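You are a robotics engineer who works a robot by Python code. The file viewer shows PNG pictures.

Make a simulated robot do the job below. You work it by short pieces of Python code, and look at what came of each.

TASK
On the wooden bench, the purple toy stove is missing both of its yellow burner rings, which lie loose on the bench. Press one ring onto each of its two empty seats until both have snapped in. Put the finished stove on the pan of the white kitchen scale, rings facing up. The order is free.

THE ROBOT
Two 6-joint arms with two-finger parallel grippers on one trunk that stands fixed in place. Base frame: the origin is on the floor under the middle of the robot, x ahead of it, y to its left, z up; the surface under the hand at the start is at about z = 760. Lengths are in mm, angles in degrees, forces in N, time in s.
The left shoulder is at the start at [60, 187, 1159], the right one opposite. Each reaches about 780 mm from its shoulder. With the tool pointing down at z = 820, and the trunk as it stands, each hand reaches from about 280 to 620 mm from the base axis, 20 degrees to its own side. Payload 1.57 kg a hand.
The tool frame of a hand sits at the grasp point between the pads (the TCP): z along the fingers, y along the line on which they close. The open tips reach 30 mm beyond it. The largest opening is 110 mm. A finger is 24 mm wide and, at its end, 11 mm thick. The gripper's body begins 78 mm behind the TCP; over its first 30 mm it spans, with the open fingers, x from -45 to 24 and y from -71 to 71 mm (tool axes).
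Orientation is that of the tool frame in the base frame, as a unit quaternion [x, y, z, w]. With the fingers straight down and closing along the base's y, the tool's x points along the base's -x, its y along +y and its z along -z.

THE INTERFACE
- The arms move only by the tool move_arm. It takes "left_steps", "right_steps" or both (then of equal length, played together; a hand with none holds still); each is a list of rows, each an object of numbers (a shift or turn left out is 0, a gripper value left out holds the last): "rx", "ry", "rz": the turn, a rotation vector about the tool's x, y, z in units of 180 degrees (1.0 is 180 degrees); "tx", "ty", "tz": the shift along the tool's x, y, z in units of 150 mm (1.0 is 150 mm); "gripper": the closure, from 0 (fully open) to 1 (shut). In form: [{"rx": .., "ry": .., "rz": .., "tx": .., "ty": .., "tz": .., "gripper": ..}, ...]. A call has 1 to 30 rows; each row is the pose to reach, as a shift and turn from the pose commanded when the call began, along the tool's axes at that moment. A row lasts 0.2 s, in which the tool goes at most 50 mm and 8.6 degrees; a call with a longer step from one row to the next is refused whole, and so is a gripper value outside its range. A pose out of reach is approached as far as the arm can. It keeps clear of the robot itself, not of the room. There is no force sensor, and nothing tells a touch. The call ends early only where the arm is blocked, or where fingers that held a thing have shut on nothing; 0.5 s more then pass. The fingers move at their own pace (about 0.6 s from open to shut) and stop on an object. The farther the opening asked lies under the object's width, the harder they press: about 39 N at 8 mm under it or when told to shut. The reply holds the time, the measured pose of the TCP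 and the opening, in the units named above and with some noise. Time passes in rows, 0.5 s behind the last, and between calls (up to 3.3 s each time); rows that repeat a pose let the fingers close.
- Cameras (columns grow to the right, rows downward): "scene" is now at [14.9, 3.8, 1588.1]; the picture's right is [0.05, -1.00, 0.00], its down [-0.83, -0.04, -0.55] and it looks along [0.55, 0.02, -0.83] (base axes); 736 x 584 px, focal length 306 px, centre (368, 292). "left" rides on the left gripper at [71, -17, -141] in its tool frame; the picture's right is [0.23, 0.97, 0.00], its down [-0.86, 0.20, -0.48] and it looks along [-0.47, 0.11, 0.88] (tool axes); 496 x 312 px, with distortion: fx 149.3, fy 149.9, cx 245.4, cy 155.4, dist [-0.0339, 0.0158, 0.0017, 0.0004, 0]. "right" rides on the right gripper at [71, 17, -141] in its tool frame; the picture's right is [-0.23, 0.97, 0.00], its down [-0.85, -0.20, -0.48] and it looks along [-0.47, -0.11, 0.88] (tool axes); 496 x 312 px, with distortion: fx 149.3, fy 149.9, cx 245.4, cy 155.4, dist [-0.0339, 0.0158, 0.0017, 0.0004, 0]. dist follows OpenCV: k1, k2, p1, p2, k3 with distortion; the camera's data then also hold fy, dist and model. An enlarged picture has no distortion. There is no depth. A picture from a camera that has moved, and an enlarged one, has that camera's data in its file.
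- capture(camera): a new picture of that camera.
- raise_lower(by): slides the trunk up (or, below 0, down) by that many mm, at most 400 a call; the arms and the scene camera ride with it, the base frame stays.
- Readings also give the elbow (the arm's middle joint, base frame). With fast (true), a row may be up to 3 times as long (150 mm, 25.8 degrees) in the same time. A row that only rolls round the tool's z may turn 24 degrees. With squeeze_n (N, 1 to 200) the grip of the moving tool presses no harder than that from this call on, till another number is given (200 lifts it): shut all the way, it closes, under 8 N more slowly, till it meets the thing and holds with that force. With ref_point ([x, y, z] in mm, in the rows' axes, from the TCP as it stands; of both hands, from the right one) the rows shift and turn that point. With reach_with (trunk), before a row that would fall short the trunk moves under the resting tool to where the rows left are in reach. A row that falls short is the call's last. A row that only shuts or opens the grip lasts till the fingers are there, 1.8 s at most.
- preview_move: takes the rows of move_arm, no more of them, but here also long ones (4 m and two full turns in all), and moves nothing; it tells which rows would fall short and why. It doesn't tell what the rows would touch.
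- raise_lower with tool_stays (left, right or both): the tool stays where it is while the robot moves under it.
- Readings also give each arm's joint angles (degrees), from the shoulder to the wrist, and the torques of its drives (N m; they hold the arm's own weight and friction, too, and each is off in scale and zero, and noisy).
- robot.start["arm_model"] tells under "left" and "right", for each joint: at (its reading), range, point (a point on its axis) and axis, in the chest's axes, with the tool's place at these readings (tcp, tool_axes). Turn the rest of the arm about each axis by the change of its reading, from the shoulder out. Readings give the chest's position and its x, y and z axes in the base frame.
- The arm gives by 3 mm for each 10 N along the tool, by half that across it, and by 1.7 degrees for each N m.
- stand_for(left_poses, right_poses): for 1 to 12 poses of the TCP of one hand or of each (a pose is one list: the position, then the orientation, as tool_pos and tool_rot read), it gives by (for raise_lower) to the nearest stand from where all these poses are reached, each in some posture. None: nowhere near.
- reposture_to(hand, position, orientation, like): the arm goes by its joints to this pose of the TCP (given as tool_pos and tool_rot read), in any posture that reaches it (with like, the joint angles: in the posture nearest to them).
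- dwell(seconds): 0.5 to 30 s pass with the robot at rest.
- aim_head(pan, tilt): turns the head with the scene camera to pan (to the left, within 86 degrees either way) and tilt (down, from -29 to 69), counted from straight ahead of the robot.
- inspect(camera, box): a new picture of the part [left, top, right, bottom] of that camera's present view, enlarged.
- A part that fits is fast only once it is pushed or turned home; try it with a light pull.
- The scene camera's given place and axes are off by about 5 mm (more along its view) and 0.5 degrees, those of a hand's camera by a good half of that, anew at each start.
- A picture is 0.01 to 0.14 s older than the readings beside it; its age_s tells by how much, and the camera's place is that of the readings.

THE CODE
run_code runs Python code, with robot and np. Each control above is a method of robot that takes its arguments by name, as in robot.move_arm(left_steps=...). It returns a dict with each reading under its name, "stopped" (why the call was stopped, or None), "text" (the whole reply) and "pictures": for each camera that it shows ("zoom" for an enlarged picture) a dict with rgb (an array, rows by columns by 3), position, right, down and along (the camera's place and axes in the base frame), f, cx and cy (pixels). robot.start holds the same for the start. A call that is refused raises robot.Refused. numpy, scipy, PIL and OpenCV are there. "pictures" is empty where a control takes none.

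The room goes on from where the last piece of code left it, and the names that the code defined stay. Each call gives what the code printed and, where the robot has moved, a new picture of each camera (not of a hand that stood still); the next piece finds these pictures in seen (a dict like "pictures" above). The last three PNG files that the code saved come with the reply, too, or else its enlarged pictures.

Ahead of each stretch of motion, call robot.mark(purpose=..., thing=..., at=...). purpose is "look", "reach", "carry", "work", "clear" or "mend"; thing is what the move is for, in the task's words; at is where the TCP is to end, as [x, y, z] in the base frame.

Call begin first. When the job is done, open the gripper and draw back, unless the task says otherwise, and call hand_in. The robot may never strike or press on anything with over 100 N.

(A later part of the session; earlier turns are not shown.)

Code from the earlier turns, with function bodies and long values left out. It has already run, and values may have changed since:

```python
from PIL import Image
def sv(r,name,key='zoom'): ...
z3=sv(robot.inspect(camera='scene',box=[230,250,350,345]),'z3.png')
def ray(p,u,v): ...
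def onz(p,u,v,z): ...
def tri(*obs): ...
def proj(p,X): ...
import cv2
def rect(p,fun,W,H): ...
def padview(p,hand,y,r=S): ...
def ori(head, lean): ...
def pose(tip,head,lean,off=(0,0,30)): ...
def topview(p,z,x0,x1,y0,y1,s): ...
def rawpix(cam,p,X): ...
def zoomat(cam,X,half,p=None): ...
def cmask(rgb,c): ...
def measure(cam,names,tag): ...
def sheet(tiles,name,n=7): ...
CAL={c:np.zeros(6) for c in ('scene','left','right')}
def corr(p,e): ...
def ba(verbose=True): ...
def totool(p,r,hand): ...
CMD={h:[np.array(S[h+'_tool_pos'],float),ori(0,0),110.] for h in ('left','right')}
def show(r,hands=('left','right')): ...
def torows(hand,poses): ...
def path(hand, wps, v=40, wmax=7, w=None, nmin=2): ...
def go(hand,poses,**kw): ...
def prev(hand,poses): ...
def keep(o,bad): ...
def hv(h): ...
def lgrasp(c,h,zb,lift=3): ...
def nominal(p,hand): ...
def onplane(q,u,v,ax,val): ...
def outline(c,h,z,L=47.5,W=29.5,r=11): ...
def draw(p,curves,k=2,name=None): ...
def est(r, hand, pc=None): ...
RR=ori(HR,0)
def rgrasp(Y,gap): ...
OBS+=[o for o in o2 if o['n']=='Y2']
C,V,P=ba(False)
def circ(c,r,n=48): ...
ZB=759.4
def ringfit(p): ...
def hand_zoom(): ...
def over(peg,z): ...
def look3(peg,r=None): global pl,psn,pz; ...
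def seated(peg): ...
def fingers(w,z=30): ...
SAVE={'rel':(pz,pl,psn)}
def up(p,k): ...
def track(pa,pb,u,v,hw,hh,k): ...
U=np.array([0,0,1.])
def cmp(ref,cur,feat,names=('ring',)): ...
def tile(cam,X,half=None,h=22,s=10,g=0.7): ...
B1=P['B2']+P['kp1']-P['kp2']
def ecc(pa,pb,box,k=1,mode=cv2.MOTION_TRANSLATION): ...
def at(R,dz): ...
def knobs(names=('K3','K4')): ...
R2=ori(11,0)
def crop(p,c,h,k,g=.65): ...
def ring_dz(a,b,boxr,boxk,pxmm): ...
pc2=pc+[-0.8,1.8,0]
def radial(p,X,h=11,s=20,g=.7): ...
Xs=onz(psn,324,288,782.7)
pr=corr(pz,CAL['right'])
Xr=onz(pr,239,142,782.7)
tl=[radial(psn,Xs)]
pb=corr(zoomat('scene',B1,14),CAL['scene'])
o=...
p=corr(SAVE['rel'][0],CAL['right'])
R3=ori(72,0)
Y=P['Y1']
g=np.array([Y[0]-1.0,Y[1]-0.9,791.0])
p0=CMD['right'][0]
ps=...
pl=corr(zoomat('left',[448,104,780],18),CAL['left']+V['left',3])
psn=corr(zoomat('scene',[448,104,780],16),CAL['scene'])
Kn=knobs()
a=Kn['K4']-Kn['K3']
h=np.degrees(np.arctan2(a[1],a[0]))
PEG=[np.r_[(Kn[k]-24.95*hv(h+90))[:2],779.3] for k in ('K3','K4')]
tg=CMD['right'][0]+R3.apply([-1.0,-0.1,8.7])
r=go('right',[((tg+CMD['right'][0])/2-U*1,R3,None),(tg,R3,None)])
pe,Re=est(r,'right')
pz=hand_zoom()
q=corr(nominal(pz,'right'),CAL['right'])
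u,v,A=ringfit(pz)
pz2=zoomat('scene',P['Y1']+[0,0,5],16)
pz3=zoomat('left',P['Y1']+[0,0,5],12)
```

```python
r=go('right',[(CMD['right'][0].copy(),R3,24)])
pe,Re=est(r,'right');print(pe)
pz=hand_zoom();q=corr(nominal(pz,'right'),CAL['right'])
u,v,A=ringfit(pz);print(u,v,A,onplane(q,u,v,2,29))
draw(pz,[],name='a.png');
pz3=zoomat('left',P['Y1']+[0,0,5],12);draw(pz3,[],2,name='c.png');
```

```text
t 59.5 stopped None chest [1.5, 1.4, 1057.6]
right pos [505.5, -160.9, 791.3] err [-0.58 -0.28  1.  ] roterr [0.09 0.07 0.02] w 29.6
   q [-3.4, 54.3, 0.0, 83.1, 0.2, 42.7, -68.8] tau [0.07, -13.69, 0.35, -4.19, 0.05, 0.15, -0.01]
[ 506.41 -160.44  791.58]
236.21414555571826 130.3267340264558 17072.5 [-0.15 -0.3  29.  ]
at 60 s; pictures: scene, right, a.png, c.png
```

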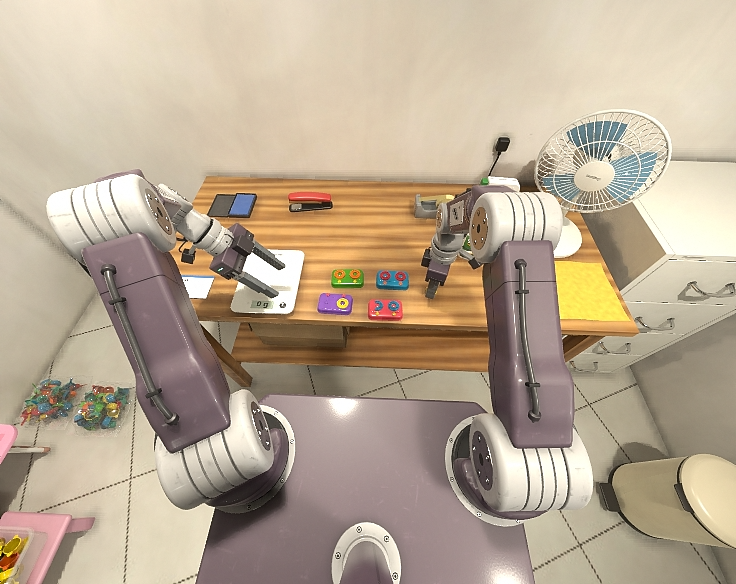

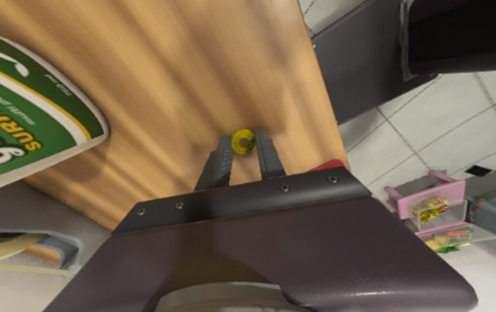

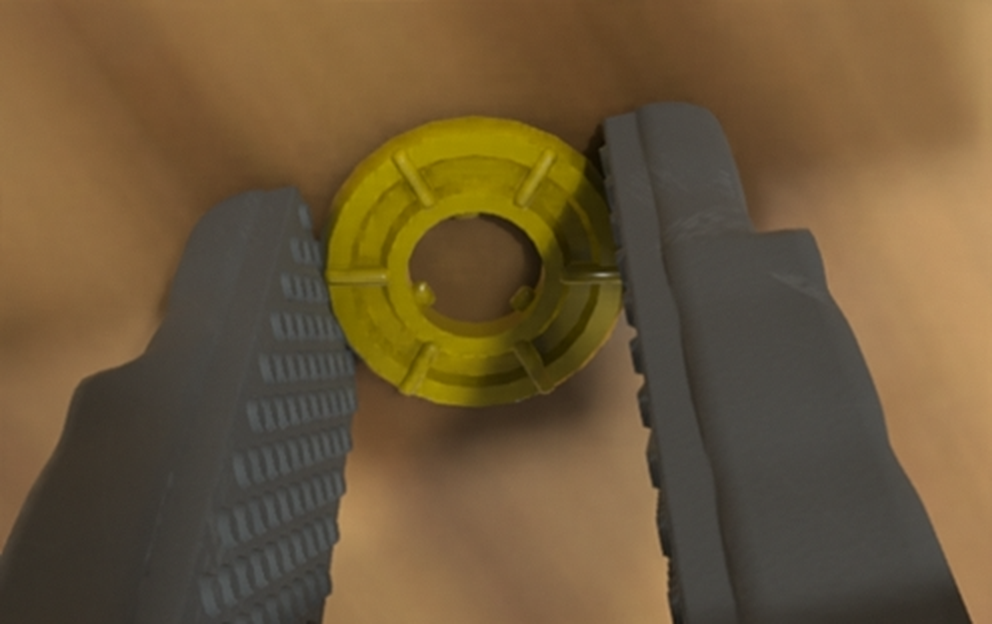

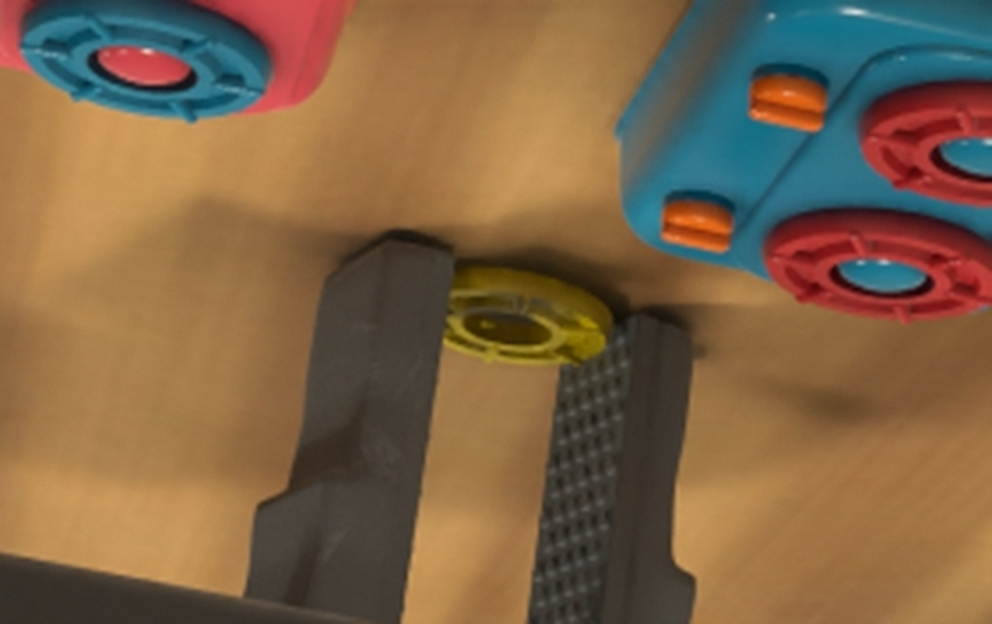

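```python
RING_T=np.array([0.0,-0.25,28.7]);R4=ori(39,0)
ringc=np.r_[PEG[0][:2]+[-1.2,-0.3],778.7]
robot.mark(purpose='carry',thing='second yellow burner ring',at=[float(x) for x in at(R4,0)])
p0=CMD['right'][0]
ps=path('right',[(p0+[-2,10,32],ori(71,0)),(np.array([478,-25,840]),ori(56,0)),(at(R4,22)+[3,-14,0],ori(40,0)),(at(R4,7.5),R4)],v=36)
r=go('right',ps)
look3(PEG[0],r);SAVE['hov7']=(pz,pl,psn)
```

```text
t 62.4 stopped None chest [2.0, 2.4, 1057.8]
right pos [446.2, 129.1, 814.8] err [ 1.08 -0.13 -0.1 ] roterr [-0.04  0.11  0.15] w 29.6
   q [-39.3, 61.5, 0.0, 60.8, 0.2, 57.8, 0.1] tau [-0.17, -15.89, 0.22, -4.72, 0.06, 0.08, -0.04]
est [446.08 128.76 815.19] ring [446.15 128.55 786.49]
ring px 236.3 130.1 16643.5 [ 0.18 -0.21 28.3 ]
at 62 s; pictures: scene, right, a.png, b.png, c.png
```

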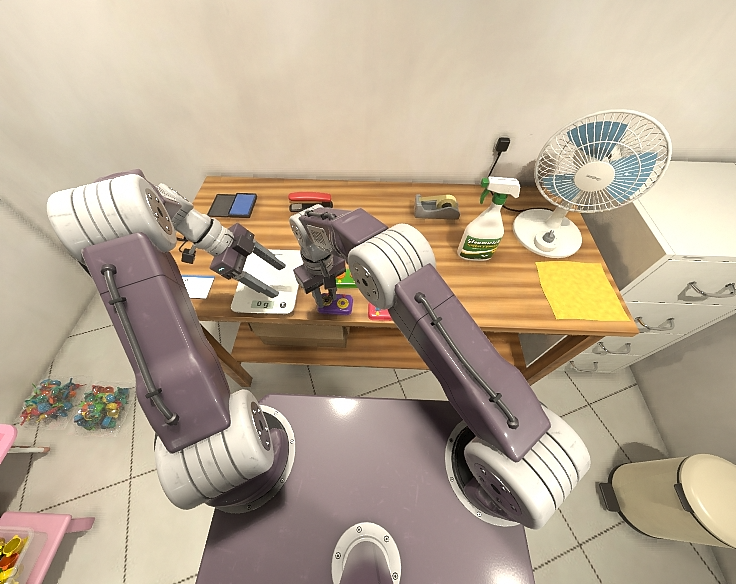

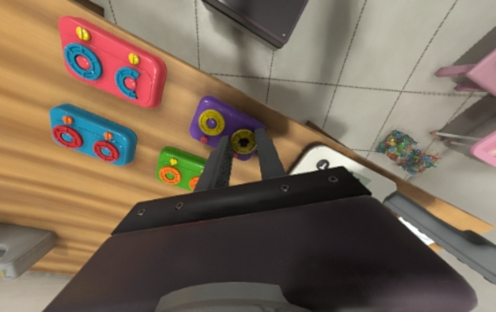

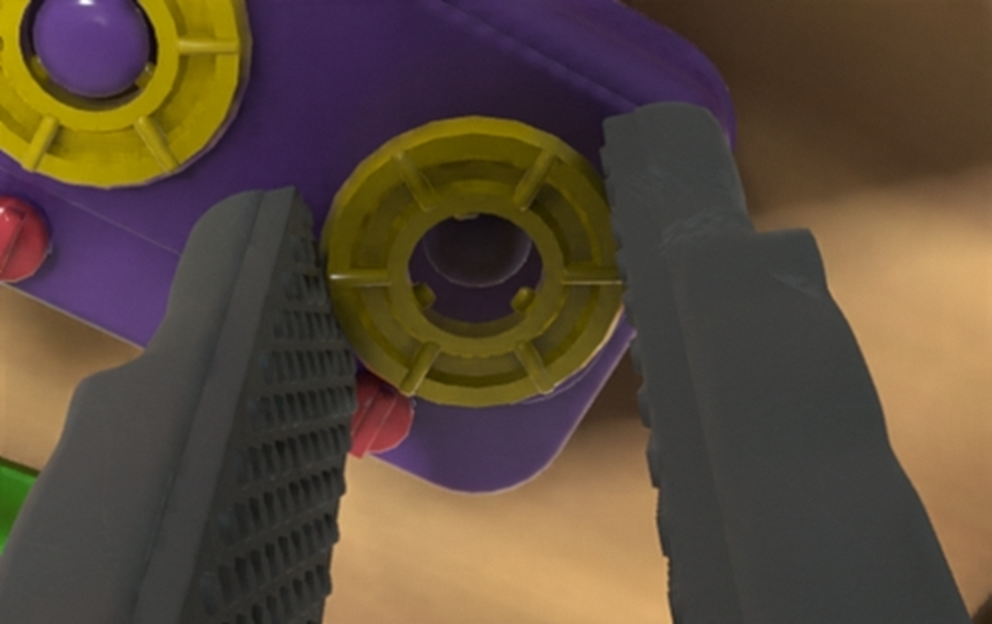

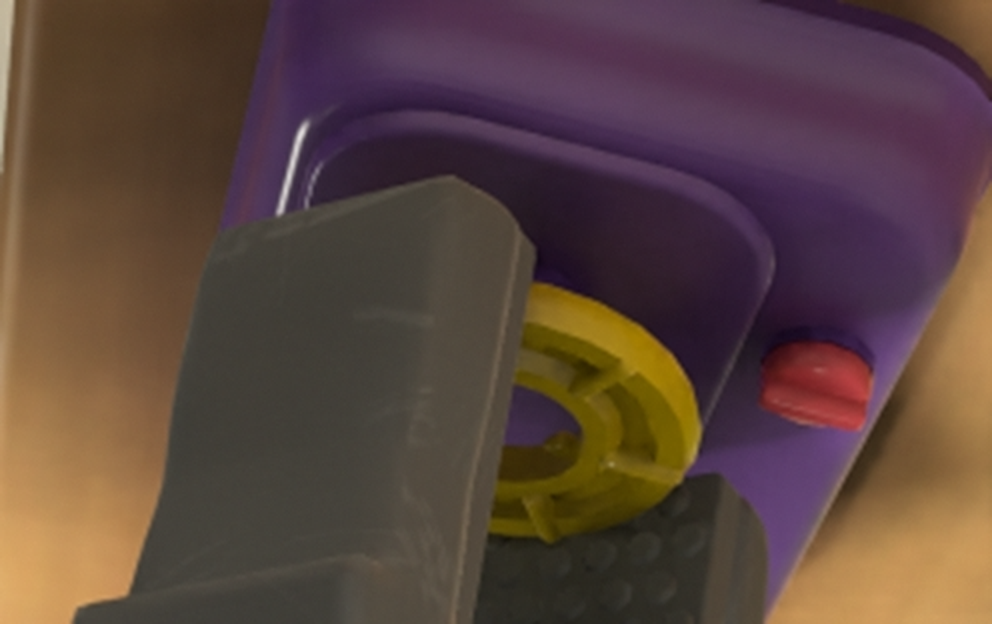

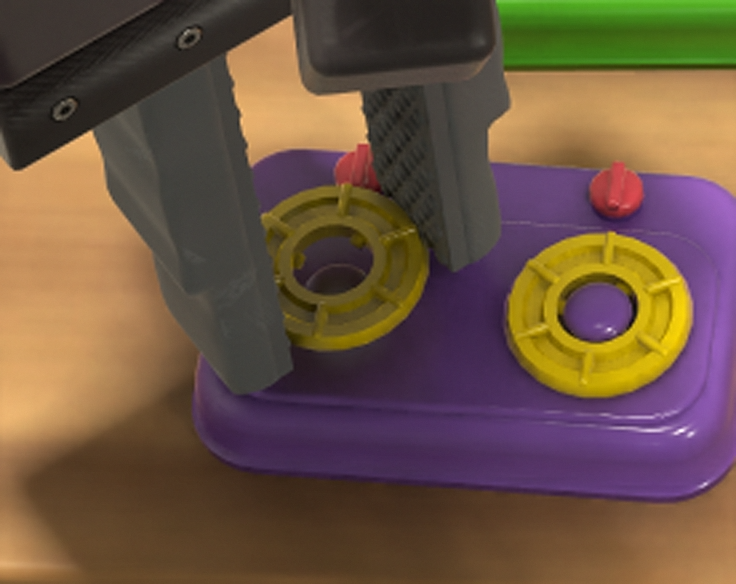

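```python
X,e=tri((pl,503/2-.25,433/2-.25),(psn,334,260));print(X,e,PEG[0]-X)
q=corr(nominal(pz,'right'),CAL['right'])
Xt2=onplane(q,475.5/2-.25,275/2-.25,2,26.3);print(Xt2)
zt=26.3+X[2]-779.3
g0=onplane(q,478/2-.25,236/2-.25,2,zt);g1=onplane(q,92/2-.25,42/2-.25,2,zt);print(R4.apply(g0-Xt2),R4.apply(g1-Xt2),PEG[1]-PEG[0])
print('knob in tool',g0+R4.inv().apply(Kn['K3']-PEG[0]),'other ring',g1)
def clear(sv,R,hl,hs,hr,cl,cs):
    X,e=tri((sv[1],hl[0]/2,hl[1]/2),(sv[2],*hs))
    out=[]
    for z in (25,26,27,28):
        xt=onplane(corr(nominal(sv[0],'right'),CAL['right']),hr[0]/2-.25,hr[1]/2-.25,2,z)
        a=proj(sv[1],X+R.apply(np.array([-10,25.3,30])-xt))*2-cl;b=proj(sv[2],X+R.apply(np.array([11.4,-16.2,30])-xt))-cs
        print(z,a,b)
clear(SAVE['hov7'],R4,(503,433),(334,260),(475.5,275),(452,176),(454,271))
clear(SAVE['pull'],RR,(520,419),(331,271),(481,297),(412,187),(463,287))
```

```text
[446.81 128.89 788.8 ] [0.11, 0.11] [-0.33  0.45 -9.5 ]
[-0.56 -0.1  26.3 ]
[-0.35  0.03 -9.5 ] [ -2.22 -43.91  -9.5 ] [ -1.94 -44.01   0.  ]
knob in tool [-18.98 -16.4   36.93] other ring [ 28.8  -32.83  35.8 ]
25 [ 9.6 -7.8] [1.73 2.6 ]
26 [1.93 3.18] [2.08 1.51]
27 [-5.76 14.18] [2.43 0.41]
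28 [-13.47  25.21] [ 2.78 -0.69]
25 [ 11.87 -31.99] [-0.47 -2.4 ]
26 [  4.15 -20.99] [ 0.09 -3.45]
27 [-3.59 -9.98] [ 0.65 -4.5 ]
28 [-11.34   1.06] [ 1.21 -5.55]
at 62 s; pictures: none, as the robot has not moved
```

```python
ringc=ringc+[-0.25,0.2,0]
r=go('right',[(at(R4,4.2),R4,None),(at(R4,2.2),R4,None),(at(R4,2.2),R4,None),(at(R4,2.2),R4,35.5)])
look3(PEG[0],r);SAVE['rel7']=(pz,pl,psn)
f9={'knob':((816,382,60,48),(616,190,30,30)),'ring':((615,410,80,105),(350,270,65,75)),'finger':((440,205,90,40),(250,378,45,24))}
cmp(SAVE['hov7'],SAVE['rel7'],f9)
```

```text
t 63.8 stopped None chest [2.0, 2.4, 1057.8]
right pos [445.3, 129.6, 811.4] err [0.43 0.17 1.8 ] roterr [-0.08  0.22  0.15] w 35.6
   q [-39.4, 62.2, 0.0, 60.4, 0.1, 57.5, 0.2] tau [-0.32, -15.25, 0.05, -4.88, 0.08, 0.06, 0.03]
est [445.29 129.28 810.27] ring [445.35 129.06 781.57]
ring px 234.6 124.2 16300.0 [ 1.55 -0.23 28.3 ]
ring [-0.03  0.06 -8.2 ] 0.93 0.88
at 64 s; pictures: scene, right, a.png, b.png, c.png
```

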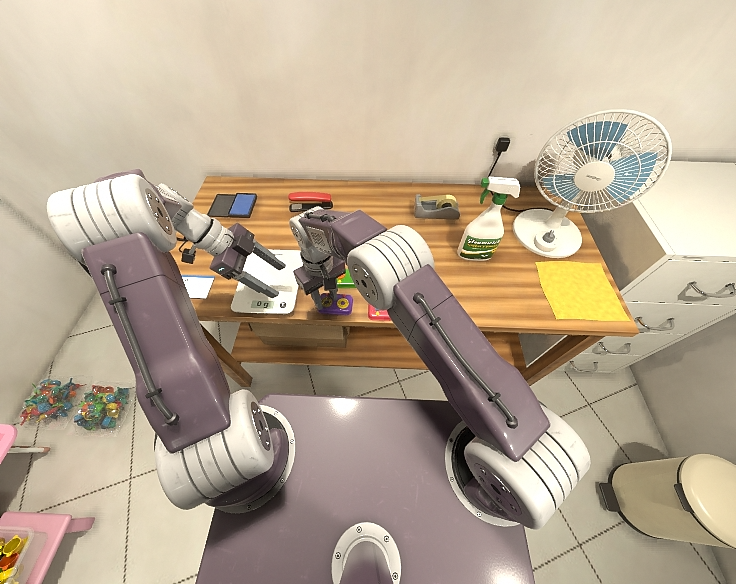

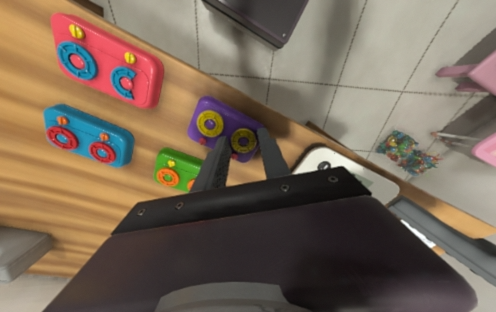

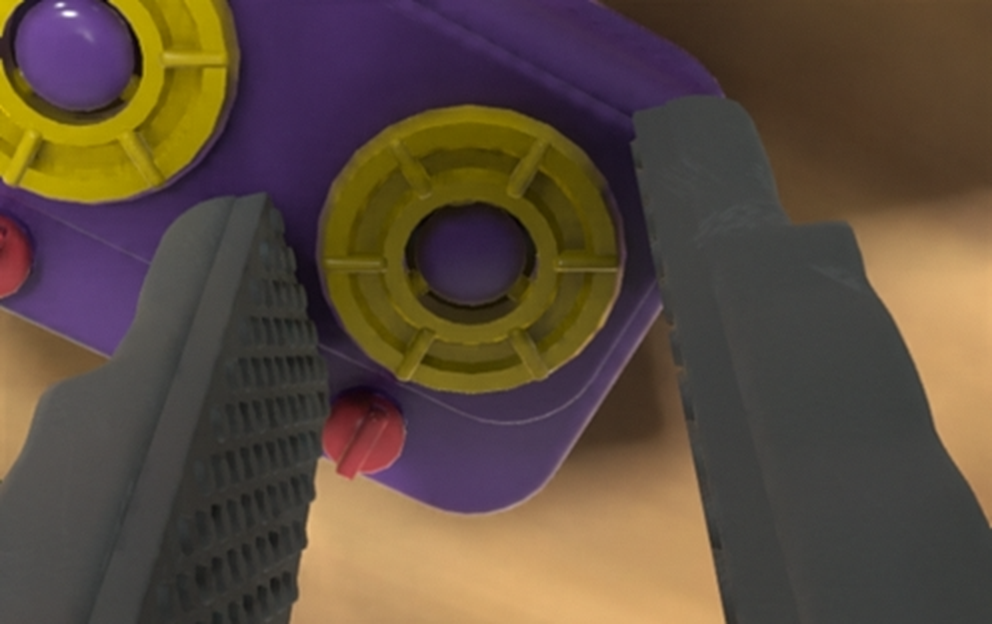

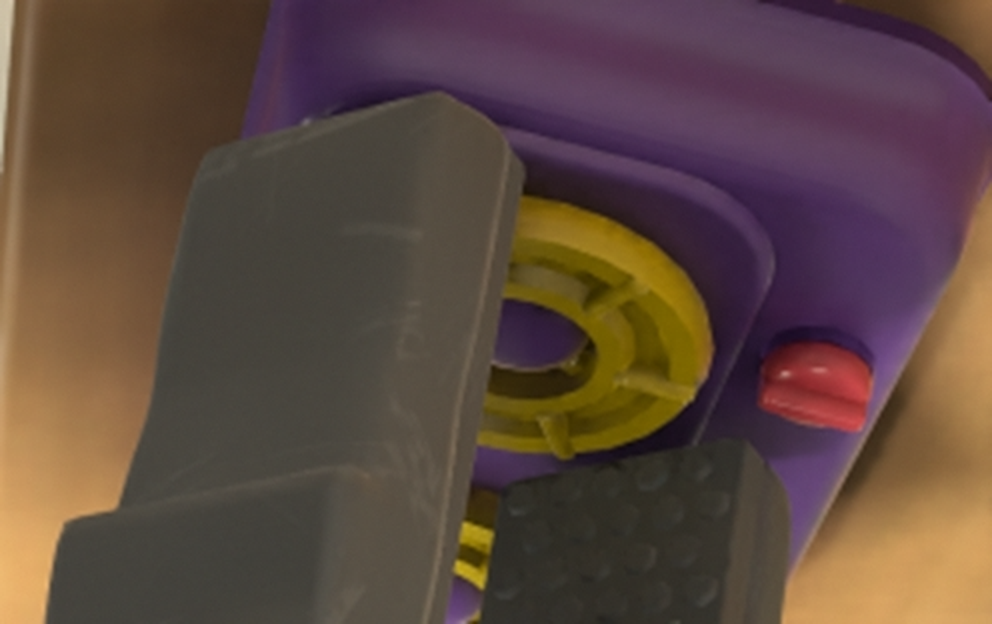

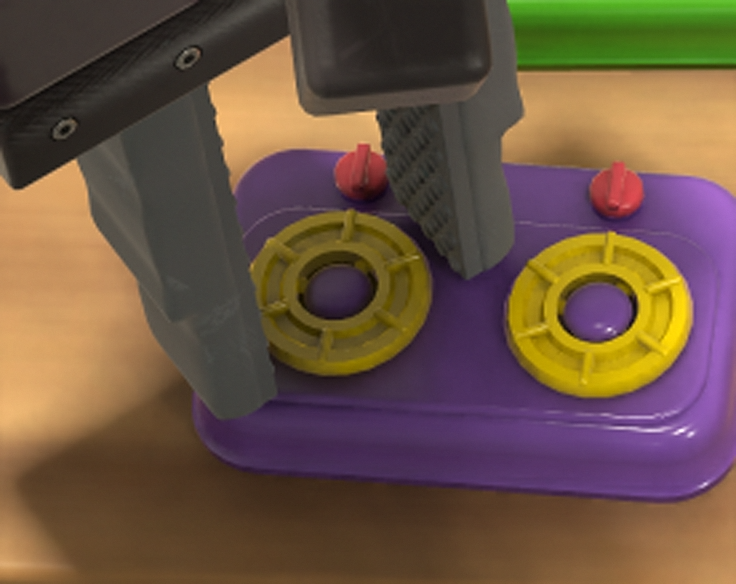

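```python
pc=at(R4,2.2)+R4.apply([0.3,-0.3,0])
robot.mark(purpose='work',thing='second yellow burner ring',at=[float(x) for x in pc+U*2])
r=go('right',[(pc+U*6.5,R4,None),(pc+U*6.5,R4,15.5),(pc+U*3.5,R4,None),(pc+U*1.5,R4,None),(pc+U*0,R4,None)])
look3(PEG[0],r);SAVE['t7']=(pz,pl,psn)
f10={'knob':((816,382,60,48),(616,190,30,30)),'ring':((670,310,48,70),(350,358,45,20))}
cmp(SAVE['rel7'],SAVE['t7'],f10)
```

```text
t 65.3 stopped None chest [1.8, 2.3, 1057.8]
right pos [446.0, 129.8, 811.2] err [1.17 0.79 1.6 ] roterr [-0.11  0.32  0.26] w 15.7
   q [-39.3, 62.0, 0.0, 60.6, 0.1, 57.5, 0.1] tau [0.02, -14.79, 0.13, -4.73, 0.06, -0.01, 0.01]
est [445.01 129.38 810.52] ring [445.   129.12 781.82]
ring px 56.0 46.4 10730.0 [ 25.28 -30.38  28.3 ]
ring [ 0.03 -0.28 -1.42] 0.96 0.85
at 65 s; pictures: scene, right, a.png, b.png, c.png
```

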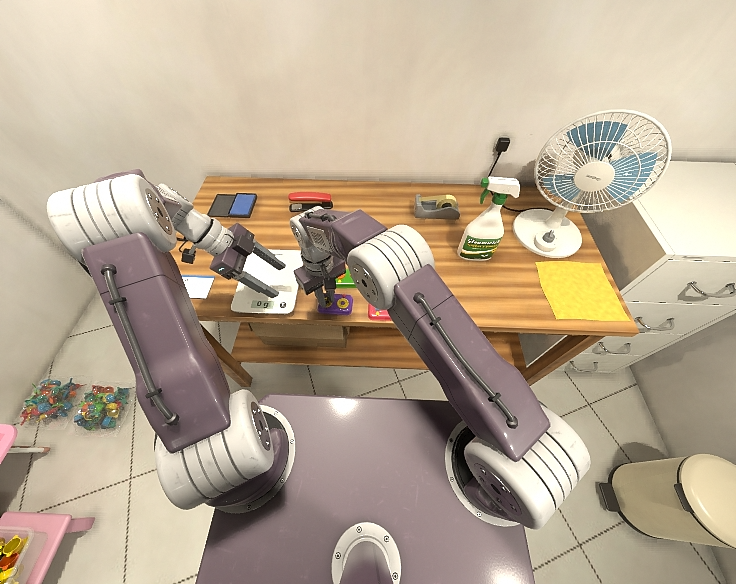

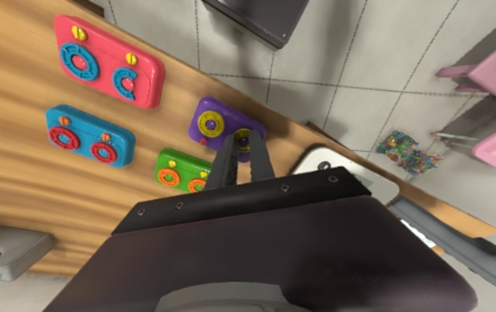

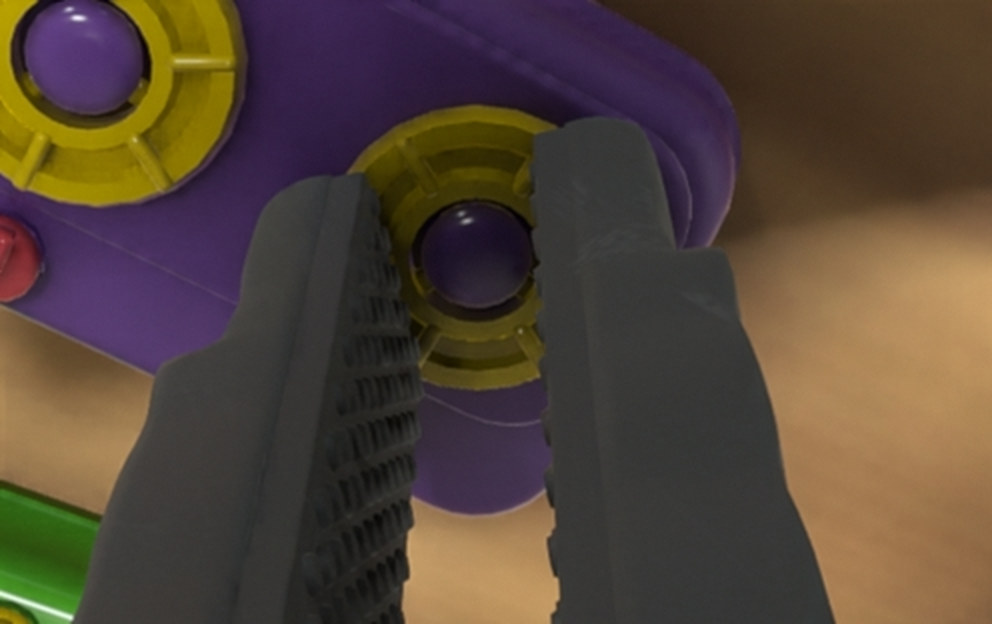

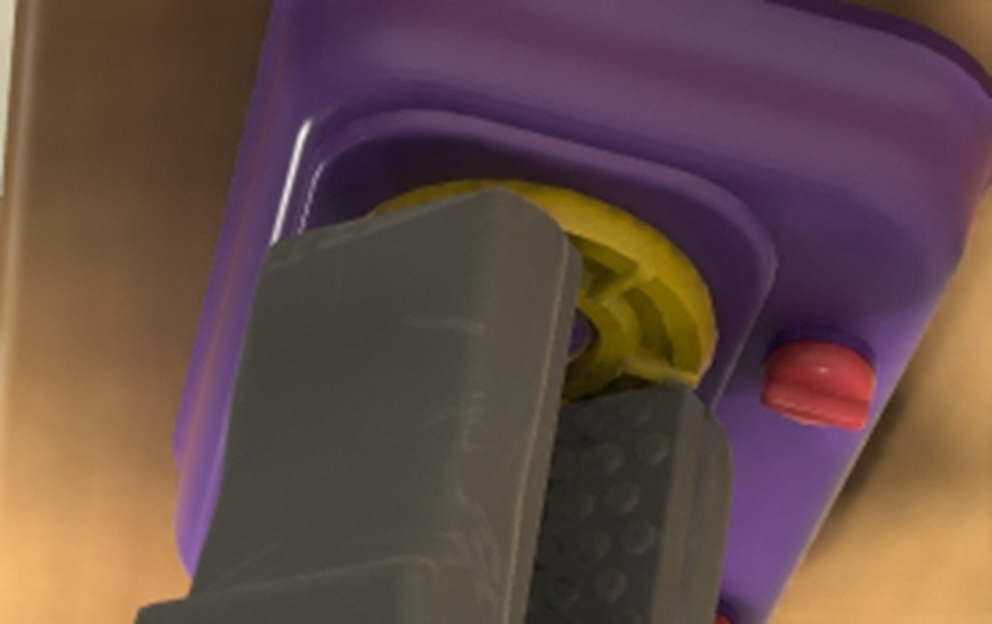

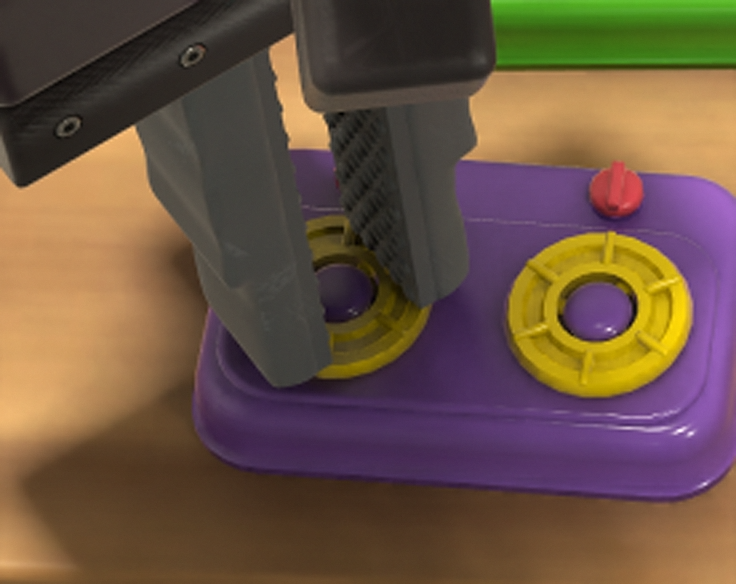

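```python
r=go('right',[(pc+U*-3,R4,None)])
look3(PEG[0],r);SAVE['t7b']=(pz,pl,psn)
cmp(SAVE['rel7'],SAVE['t7b'],f10)
pc2=pc-0.6*hv(39)
r=go('right',[(pc+U*3,R4,None),(pc+U*3,R4,35.5),(pc2+U*-0.5,R4,None),(pc2+U*-2.5,R4,None)])
look3(PEG[0],r);SAVE['a7']=(pz,pl,psn)
f11={'knob':((816,382,60,48),(616,190,30,30)),'ring':((630,330,80,95),(355,295,65,70)),'finger':((430,125,90,40),(235,403,42,24))}
cmp(SAVE['rel7'],SAVE['a7'],f11,('ring','finger'))
```

```text
t 65.8 stopped None chest [1.5, 0.5, 1057.0]
right pos [446.0, 129.8, 811.1] err [1.17 0.79 4.5 ] roterr [-0.04  0.11  0.15] w 15.7
   q [-39.3, 62.1, 0.0, 60.6, 0.1, 57.3, 0.1] tau [0.0, -10.59, 0.23, -3.52, 0.04, 0.05, -0.01]
est [445.53 129.33 811.06] ring [445.61 129.13 782.36]
ring px 56.0 46.5 10741.0 [ 25.27 -30.39  28.3 ]
ring [ 0.04 -0.27 -1.49] 0.97 0.84
t 67.1 stopped None chest [2.1, 1.9, 1058.0]
right pos [444.9, 128.4, 807.6] err [ 0.54 -0.23  0.5 ] roterr [-0.18  0.18  0.15] w 35.5
   q [-39.3, 62.2, 0.0, 61.0, 0.1, 56.9, 0.1] tau [-0.16, -15.11, -0.04, -4.36, 0.03, 0.04, -0.01]
est [445.12 127.75 807.79] ring [445.18 127.49 779.09]
ring px 238.8 131.7 16230.0 [-0.27  0.23 28.3 ]
ring [ 0.06 -0.03 -1.16] 0.97 0.95
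finger [-0.65 -1.23 -2.16] 0.76 0.85
at 67 s; pictures: scene, right, a.png, b.png, c.png
```

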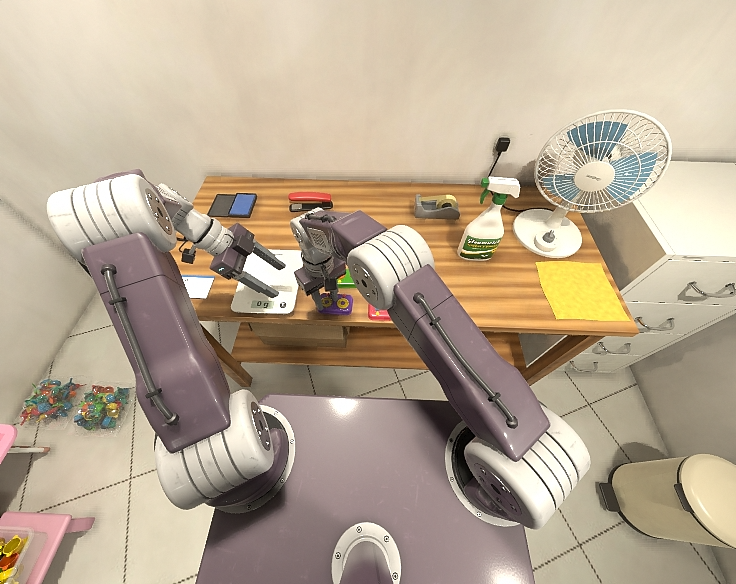

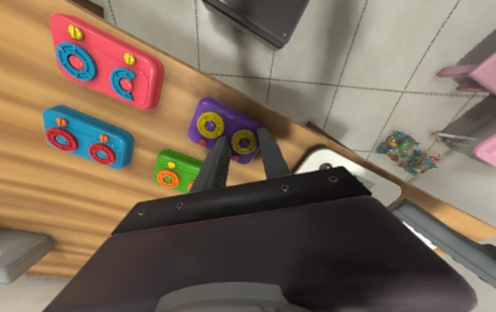

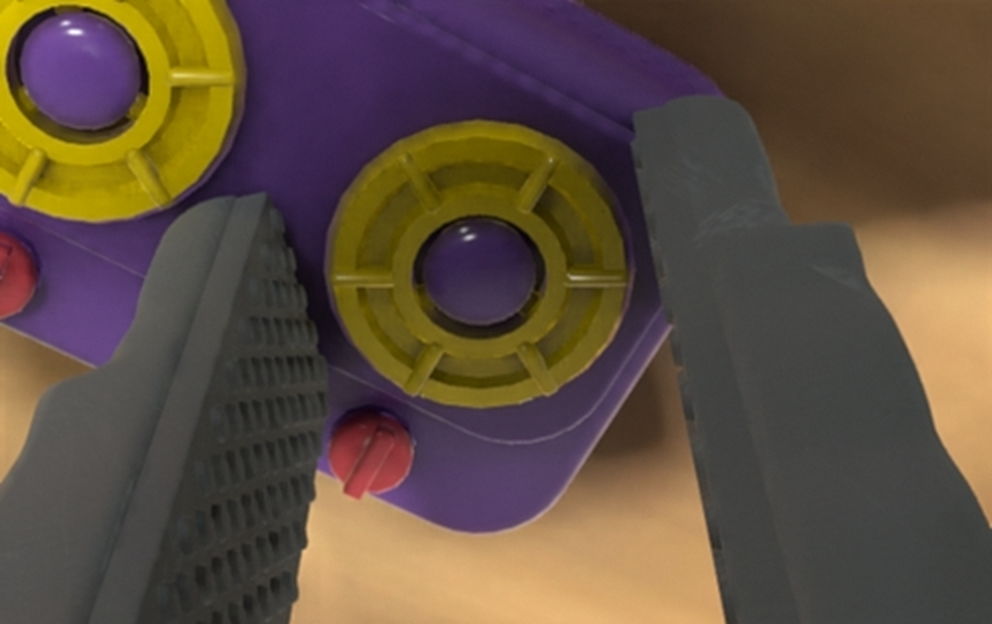

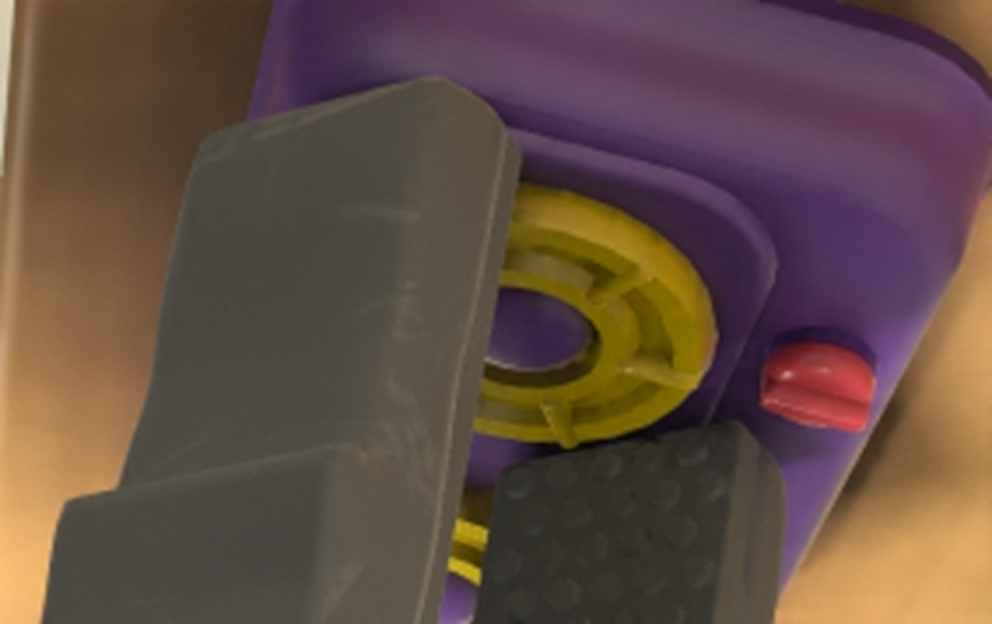

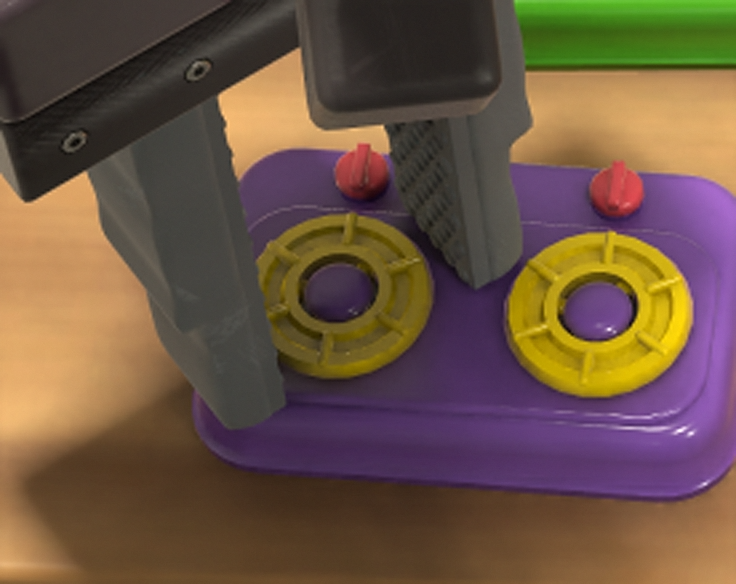

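```python
r=go('right',[(pc2+U*-2.5,R4,26.5)])
look3(PEG[0],r);SAVE['g7']=(pz,pl,psn)
if r['right_gripper_width']>28.5:
    r=go('right',[(pc2+U*-1.5,R4,None),(pc2+U*-0.3,R4,None)])
    look3(PEG[0],r);SAVE['p7']=(pz,pl,psn)
    cmp(SAVE['rel7'],SAVE['g7'],f11);cmp(SAVE['rel7'],SAVE['p7'],f11)
    a=SAVE['a7']
    for s in ('g7','p7'): print(s,'knob',ecc(a[1],SAVE[s][1],(376,160,442,220)))
```

```text
t 68.0 stopped None chest [2.1, 1.9, 1058.0]
right pos [444.9, 128.1, 807.7] err [ 0.54 -0.53  0.6 ] roterr [-0.22  0.29  0.26] w 29.8
   q [-39.3, 62.3, 0.0, 60.8, 0.0, 57.2, 0.1] tau [0.31, -15.19, 0.15, -4.94, 0.05, 0.12, -0.01]
est [444.83 128.45 808.38] ring [444.86 128.13 779.68]
ring px 237.7 132.2 16135.5 [-0.34 -0.03 28.3 ]
t 68.9 stopped None chest [2.1, 1.9, 1058.0]
right pos [444.2, 129.3, 809.3] err [-0.16  0.67 -0.  ] roterr [-0.08  0.22  0.15] w 29.8
   q [-39.3, 62.1, 0.0, 60.7, 0.1, 57.4, 0.1] tau [-0.59, -14.96, 0.2, -5.17, 0.07, 0.2, 0.01]
est [444.77 128.76 809.1 ] ring [444.79 128.5  780.4 ]
ring px 237.6 132.3 16116.5 [-0.34 -0.05 28.3 ]
ring [-0.06  0.11 -1.19] 0.96 0.91
ring [-0.09  0.11 -1.17] 0.96 0.9
g7 knob [-0.06  2.54]
p7 knob [-0.62 10.24]
at 69 s; pictures: scene, right, a.png, b.png, c.png
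```

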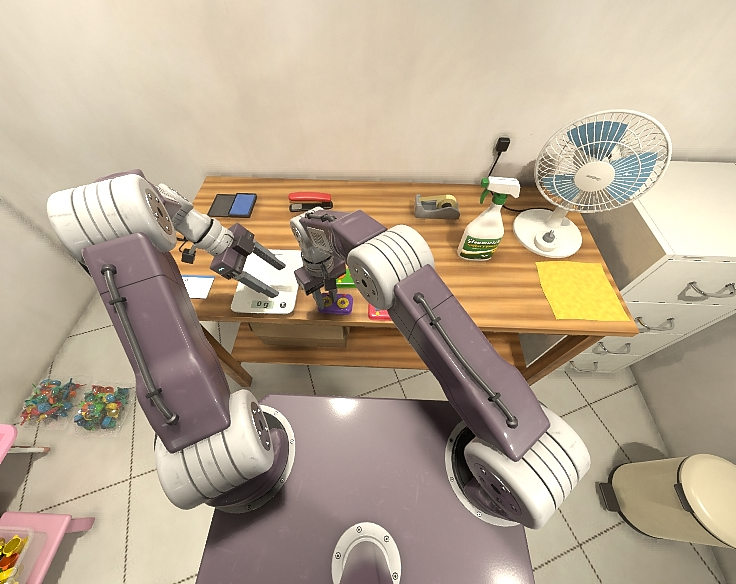

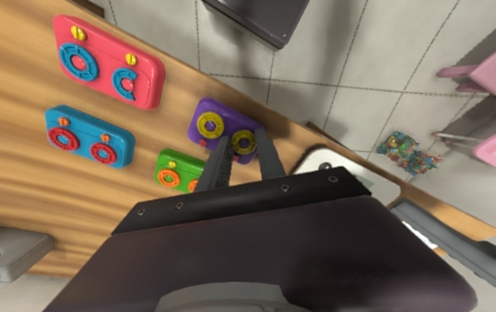

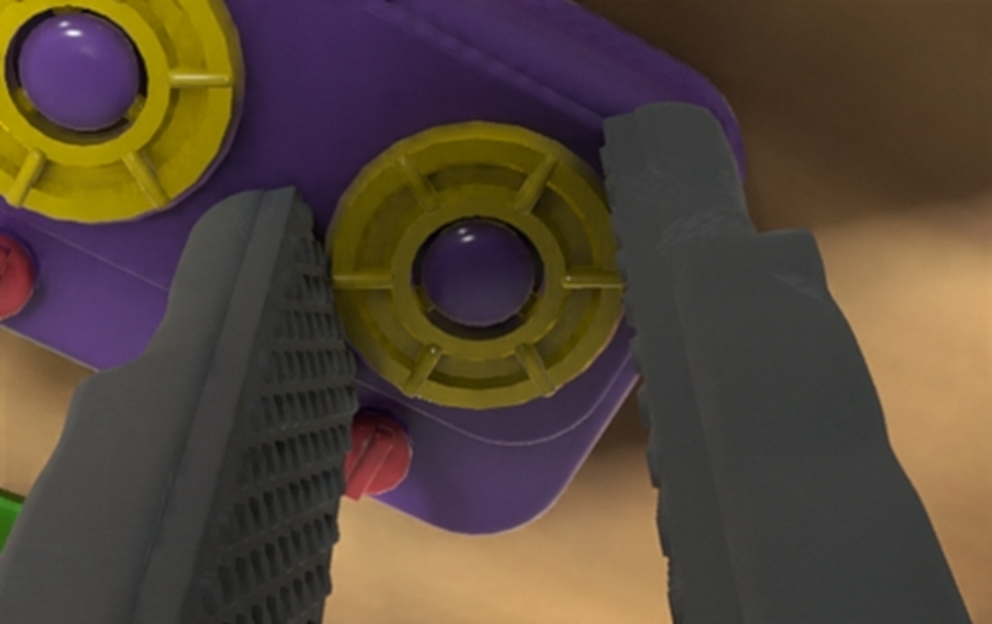

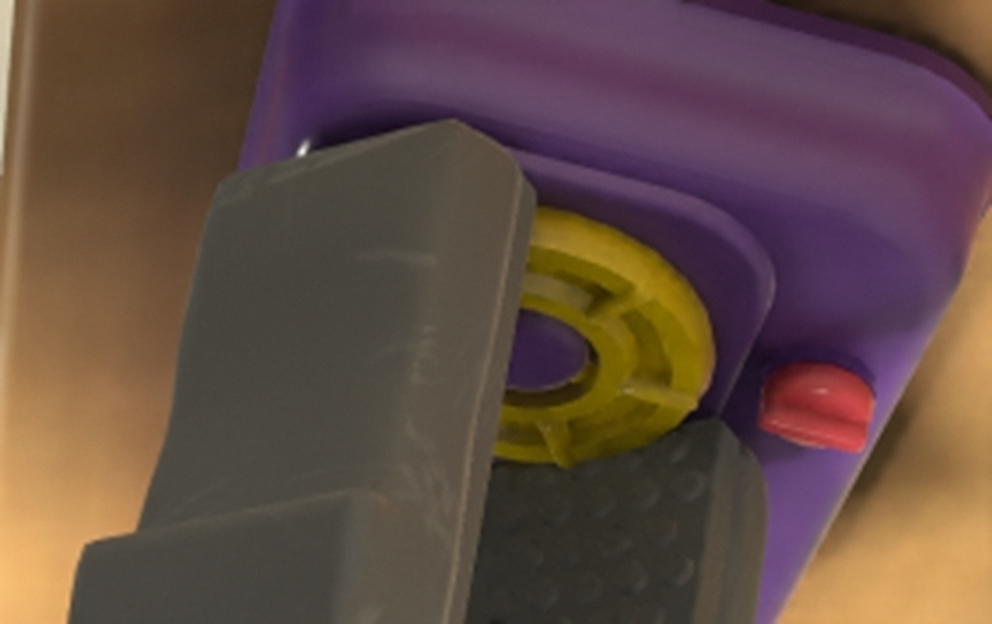

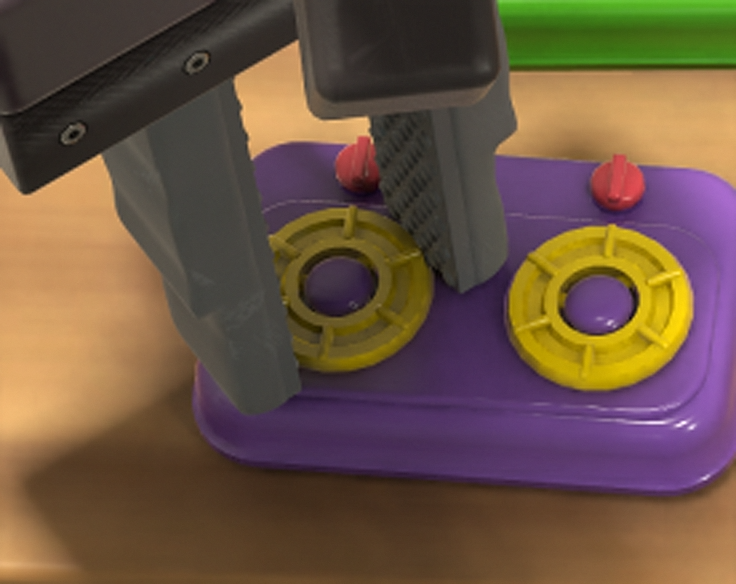

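```python
home=np.array([440,-100,885.])
robot.mark(purpose='clear',thing='second yellow burner ring',at=[float(x) for x in home])
r=go('right',[(pc2+U*-2.5,R4,None),(pc2+U*-2.5,R4,None),(pc2+U*-2.5,R4,35.5)])
p0=CMD['right'][0]
ps=path('right',[(p0+[0,0,14],R4),(p0+[0,-35,50],ori(36,0)),(home,ori(20,0))],v=36)
ps=[(p,R,(110 if p[2]>850 else None)) for p,R,w in ps]
r=go('right',ps)
Kn=knobs();a=Kn['K4']-Kn['K3'];HS=np.degrees(np.arctan2(a[1],a[0]));SC=((Kn['K3']+Kn['K4'])/2-20.1*hv(HS+90))[:2]+[0,0.5];print(HS,SC)
pl=corr(zoomat('left',[448,104,780],18),CAL['left']+V['left',3]);psn=corr(zoomat('scene',[448,104,780],16),CAL['scene'])
SAVE['done']=(None,pl,psn)
Image.fromarray(np.hstack([draw(pl,[])[:584],draw(psn,[outline(SC,HS,ZB)],1)])).save('b.png')
ims=[]
for p in (corr(z3,CAL['scene']),corr(robot.inspect(camera='left',box=[200,0,496,186])['pictures']['zoom'],CAL['left'])):
    im=topview(p,777.5,380,640,190,420,3)
    for x in range(400,640,50): cv2.line(im,(0,(640-x)*3),(690,(640-x)*3),(0,0,255),1);cv2.putText(im,str(x),(2,(640-x)*3),0,.5,(0,0,255))
    for y in range(200,420,50): cv2.line(im,((420-y)*3,0),((420-y)*3,780),(0,0,255),1);cv2.putText(im,str(y),((420-y)*3,15),0,.5,(0,0,255))
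    ims.append(im)
Image.fromarray(np.hstack(ims)).save('top.png')
```

```text
t 69.7 stopped None chest [2.1, 1.9, 1058.0]
right pos [445.1, 129.4, 808.1] err [0.74 0.77 1.  ] roterr [0.17 0.55 0.15] w 35.6
   q [-39.2, 62.2, 0.0, 61.0, 0.6, 56.9, -0.3] tau [-0.27, -15.03, -0.06, -4.82, -0.03, 0.13, 0.03]
t 72.1 stopped None chest [1.5, 0.9, 1056.6]
right pos [442.5, -100.6, 886.3] err [ 2.5 -0.6  1.3] roterr [ 0.02 -0.11  0.04] w 109.6
   q [-13.0, 33.2, 0.0, 100.5, -0.1, 46.2, -7.0] tau [-0.46, -10.98, -0.11, -4.75, -0.04, 0.14, 0.03]
K3 [471.56 128.25 778.17] [471.64 129.62 778.17]
K4 [469.61  84.24 778.17] [469.78  85.61 778.17]
-92.53078149655893 [450.51 107.63]
at 72 s; pictures: scene, right, b.png, top.png
```

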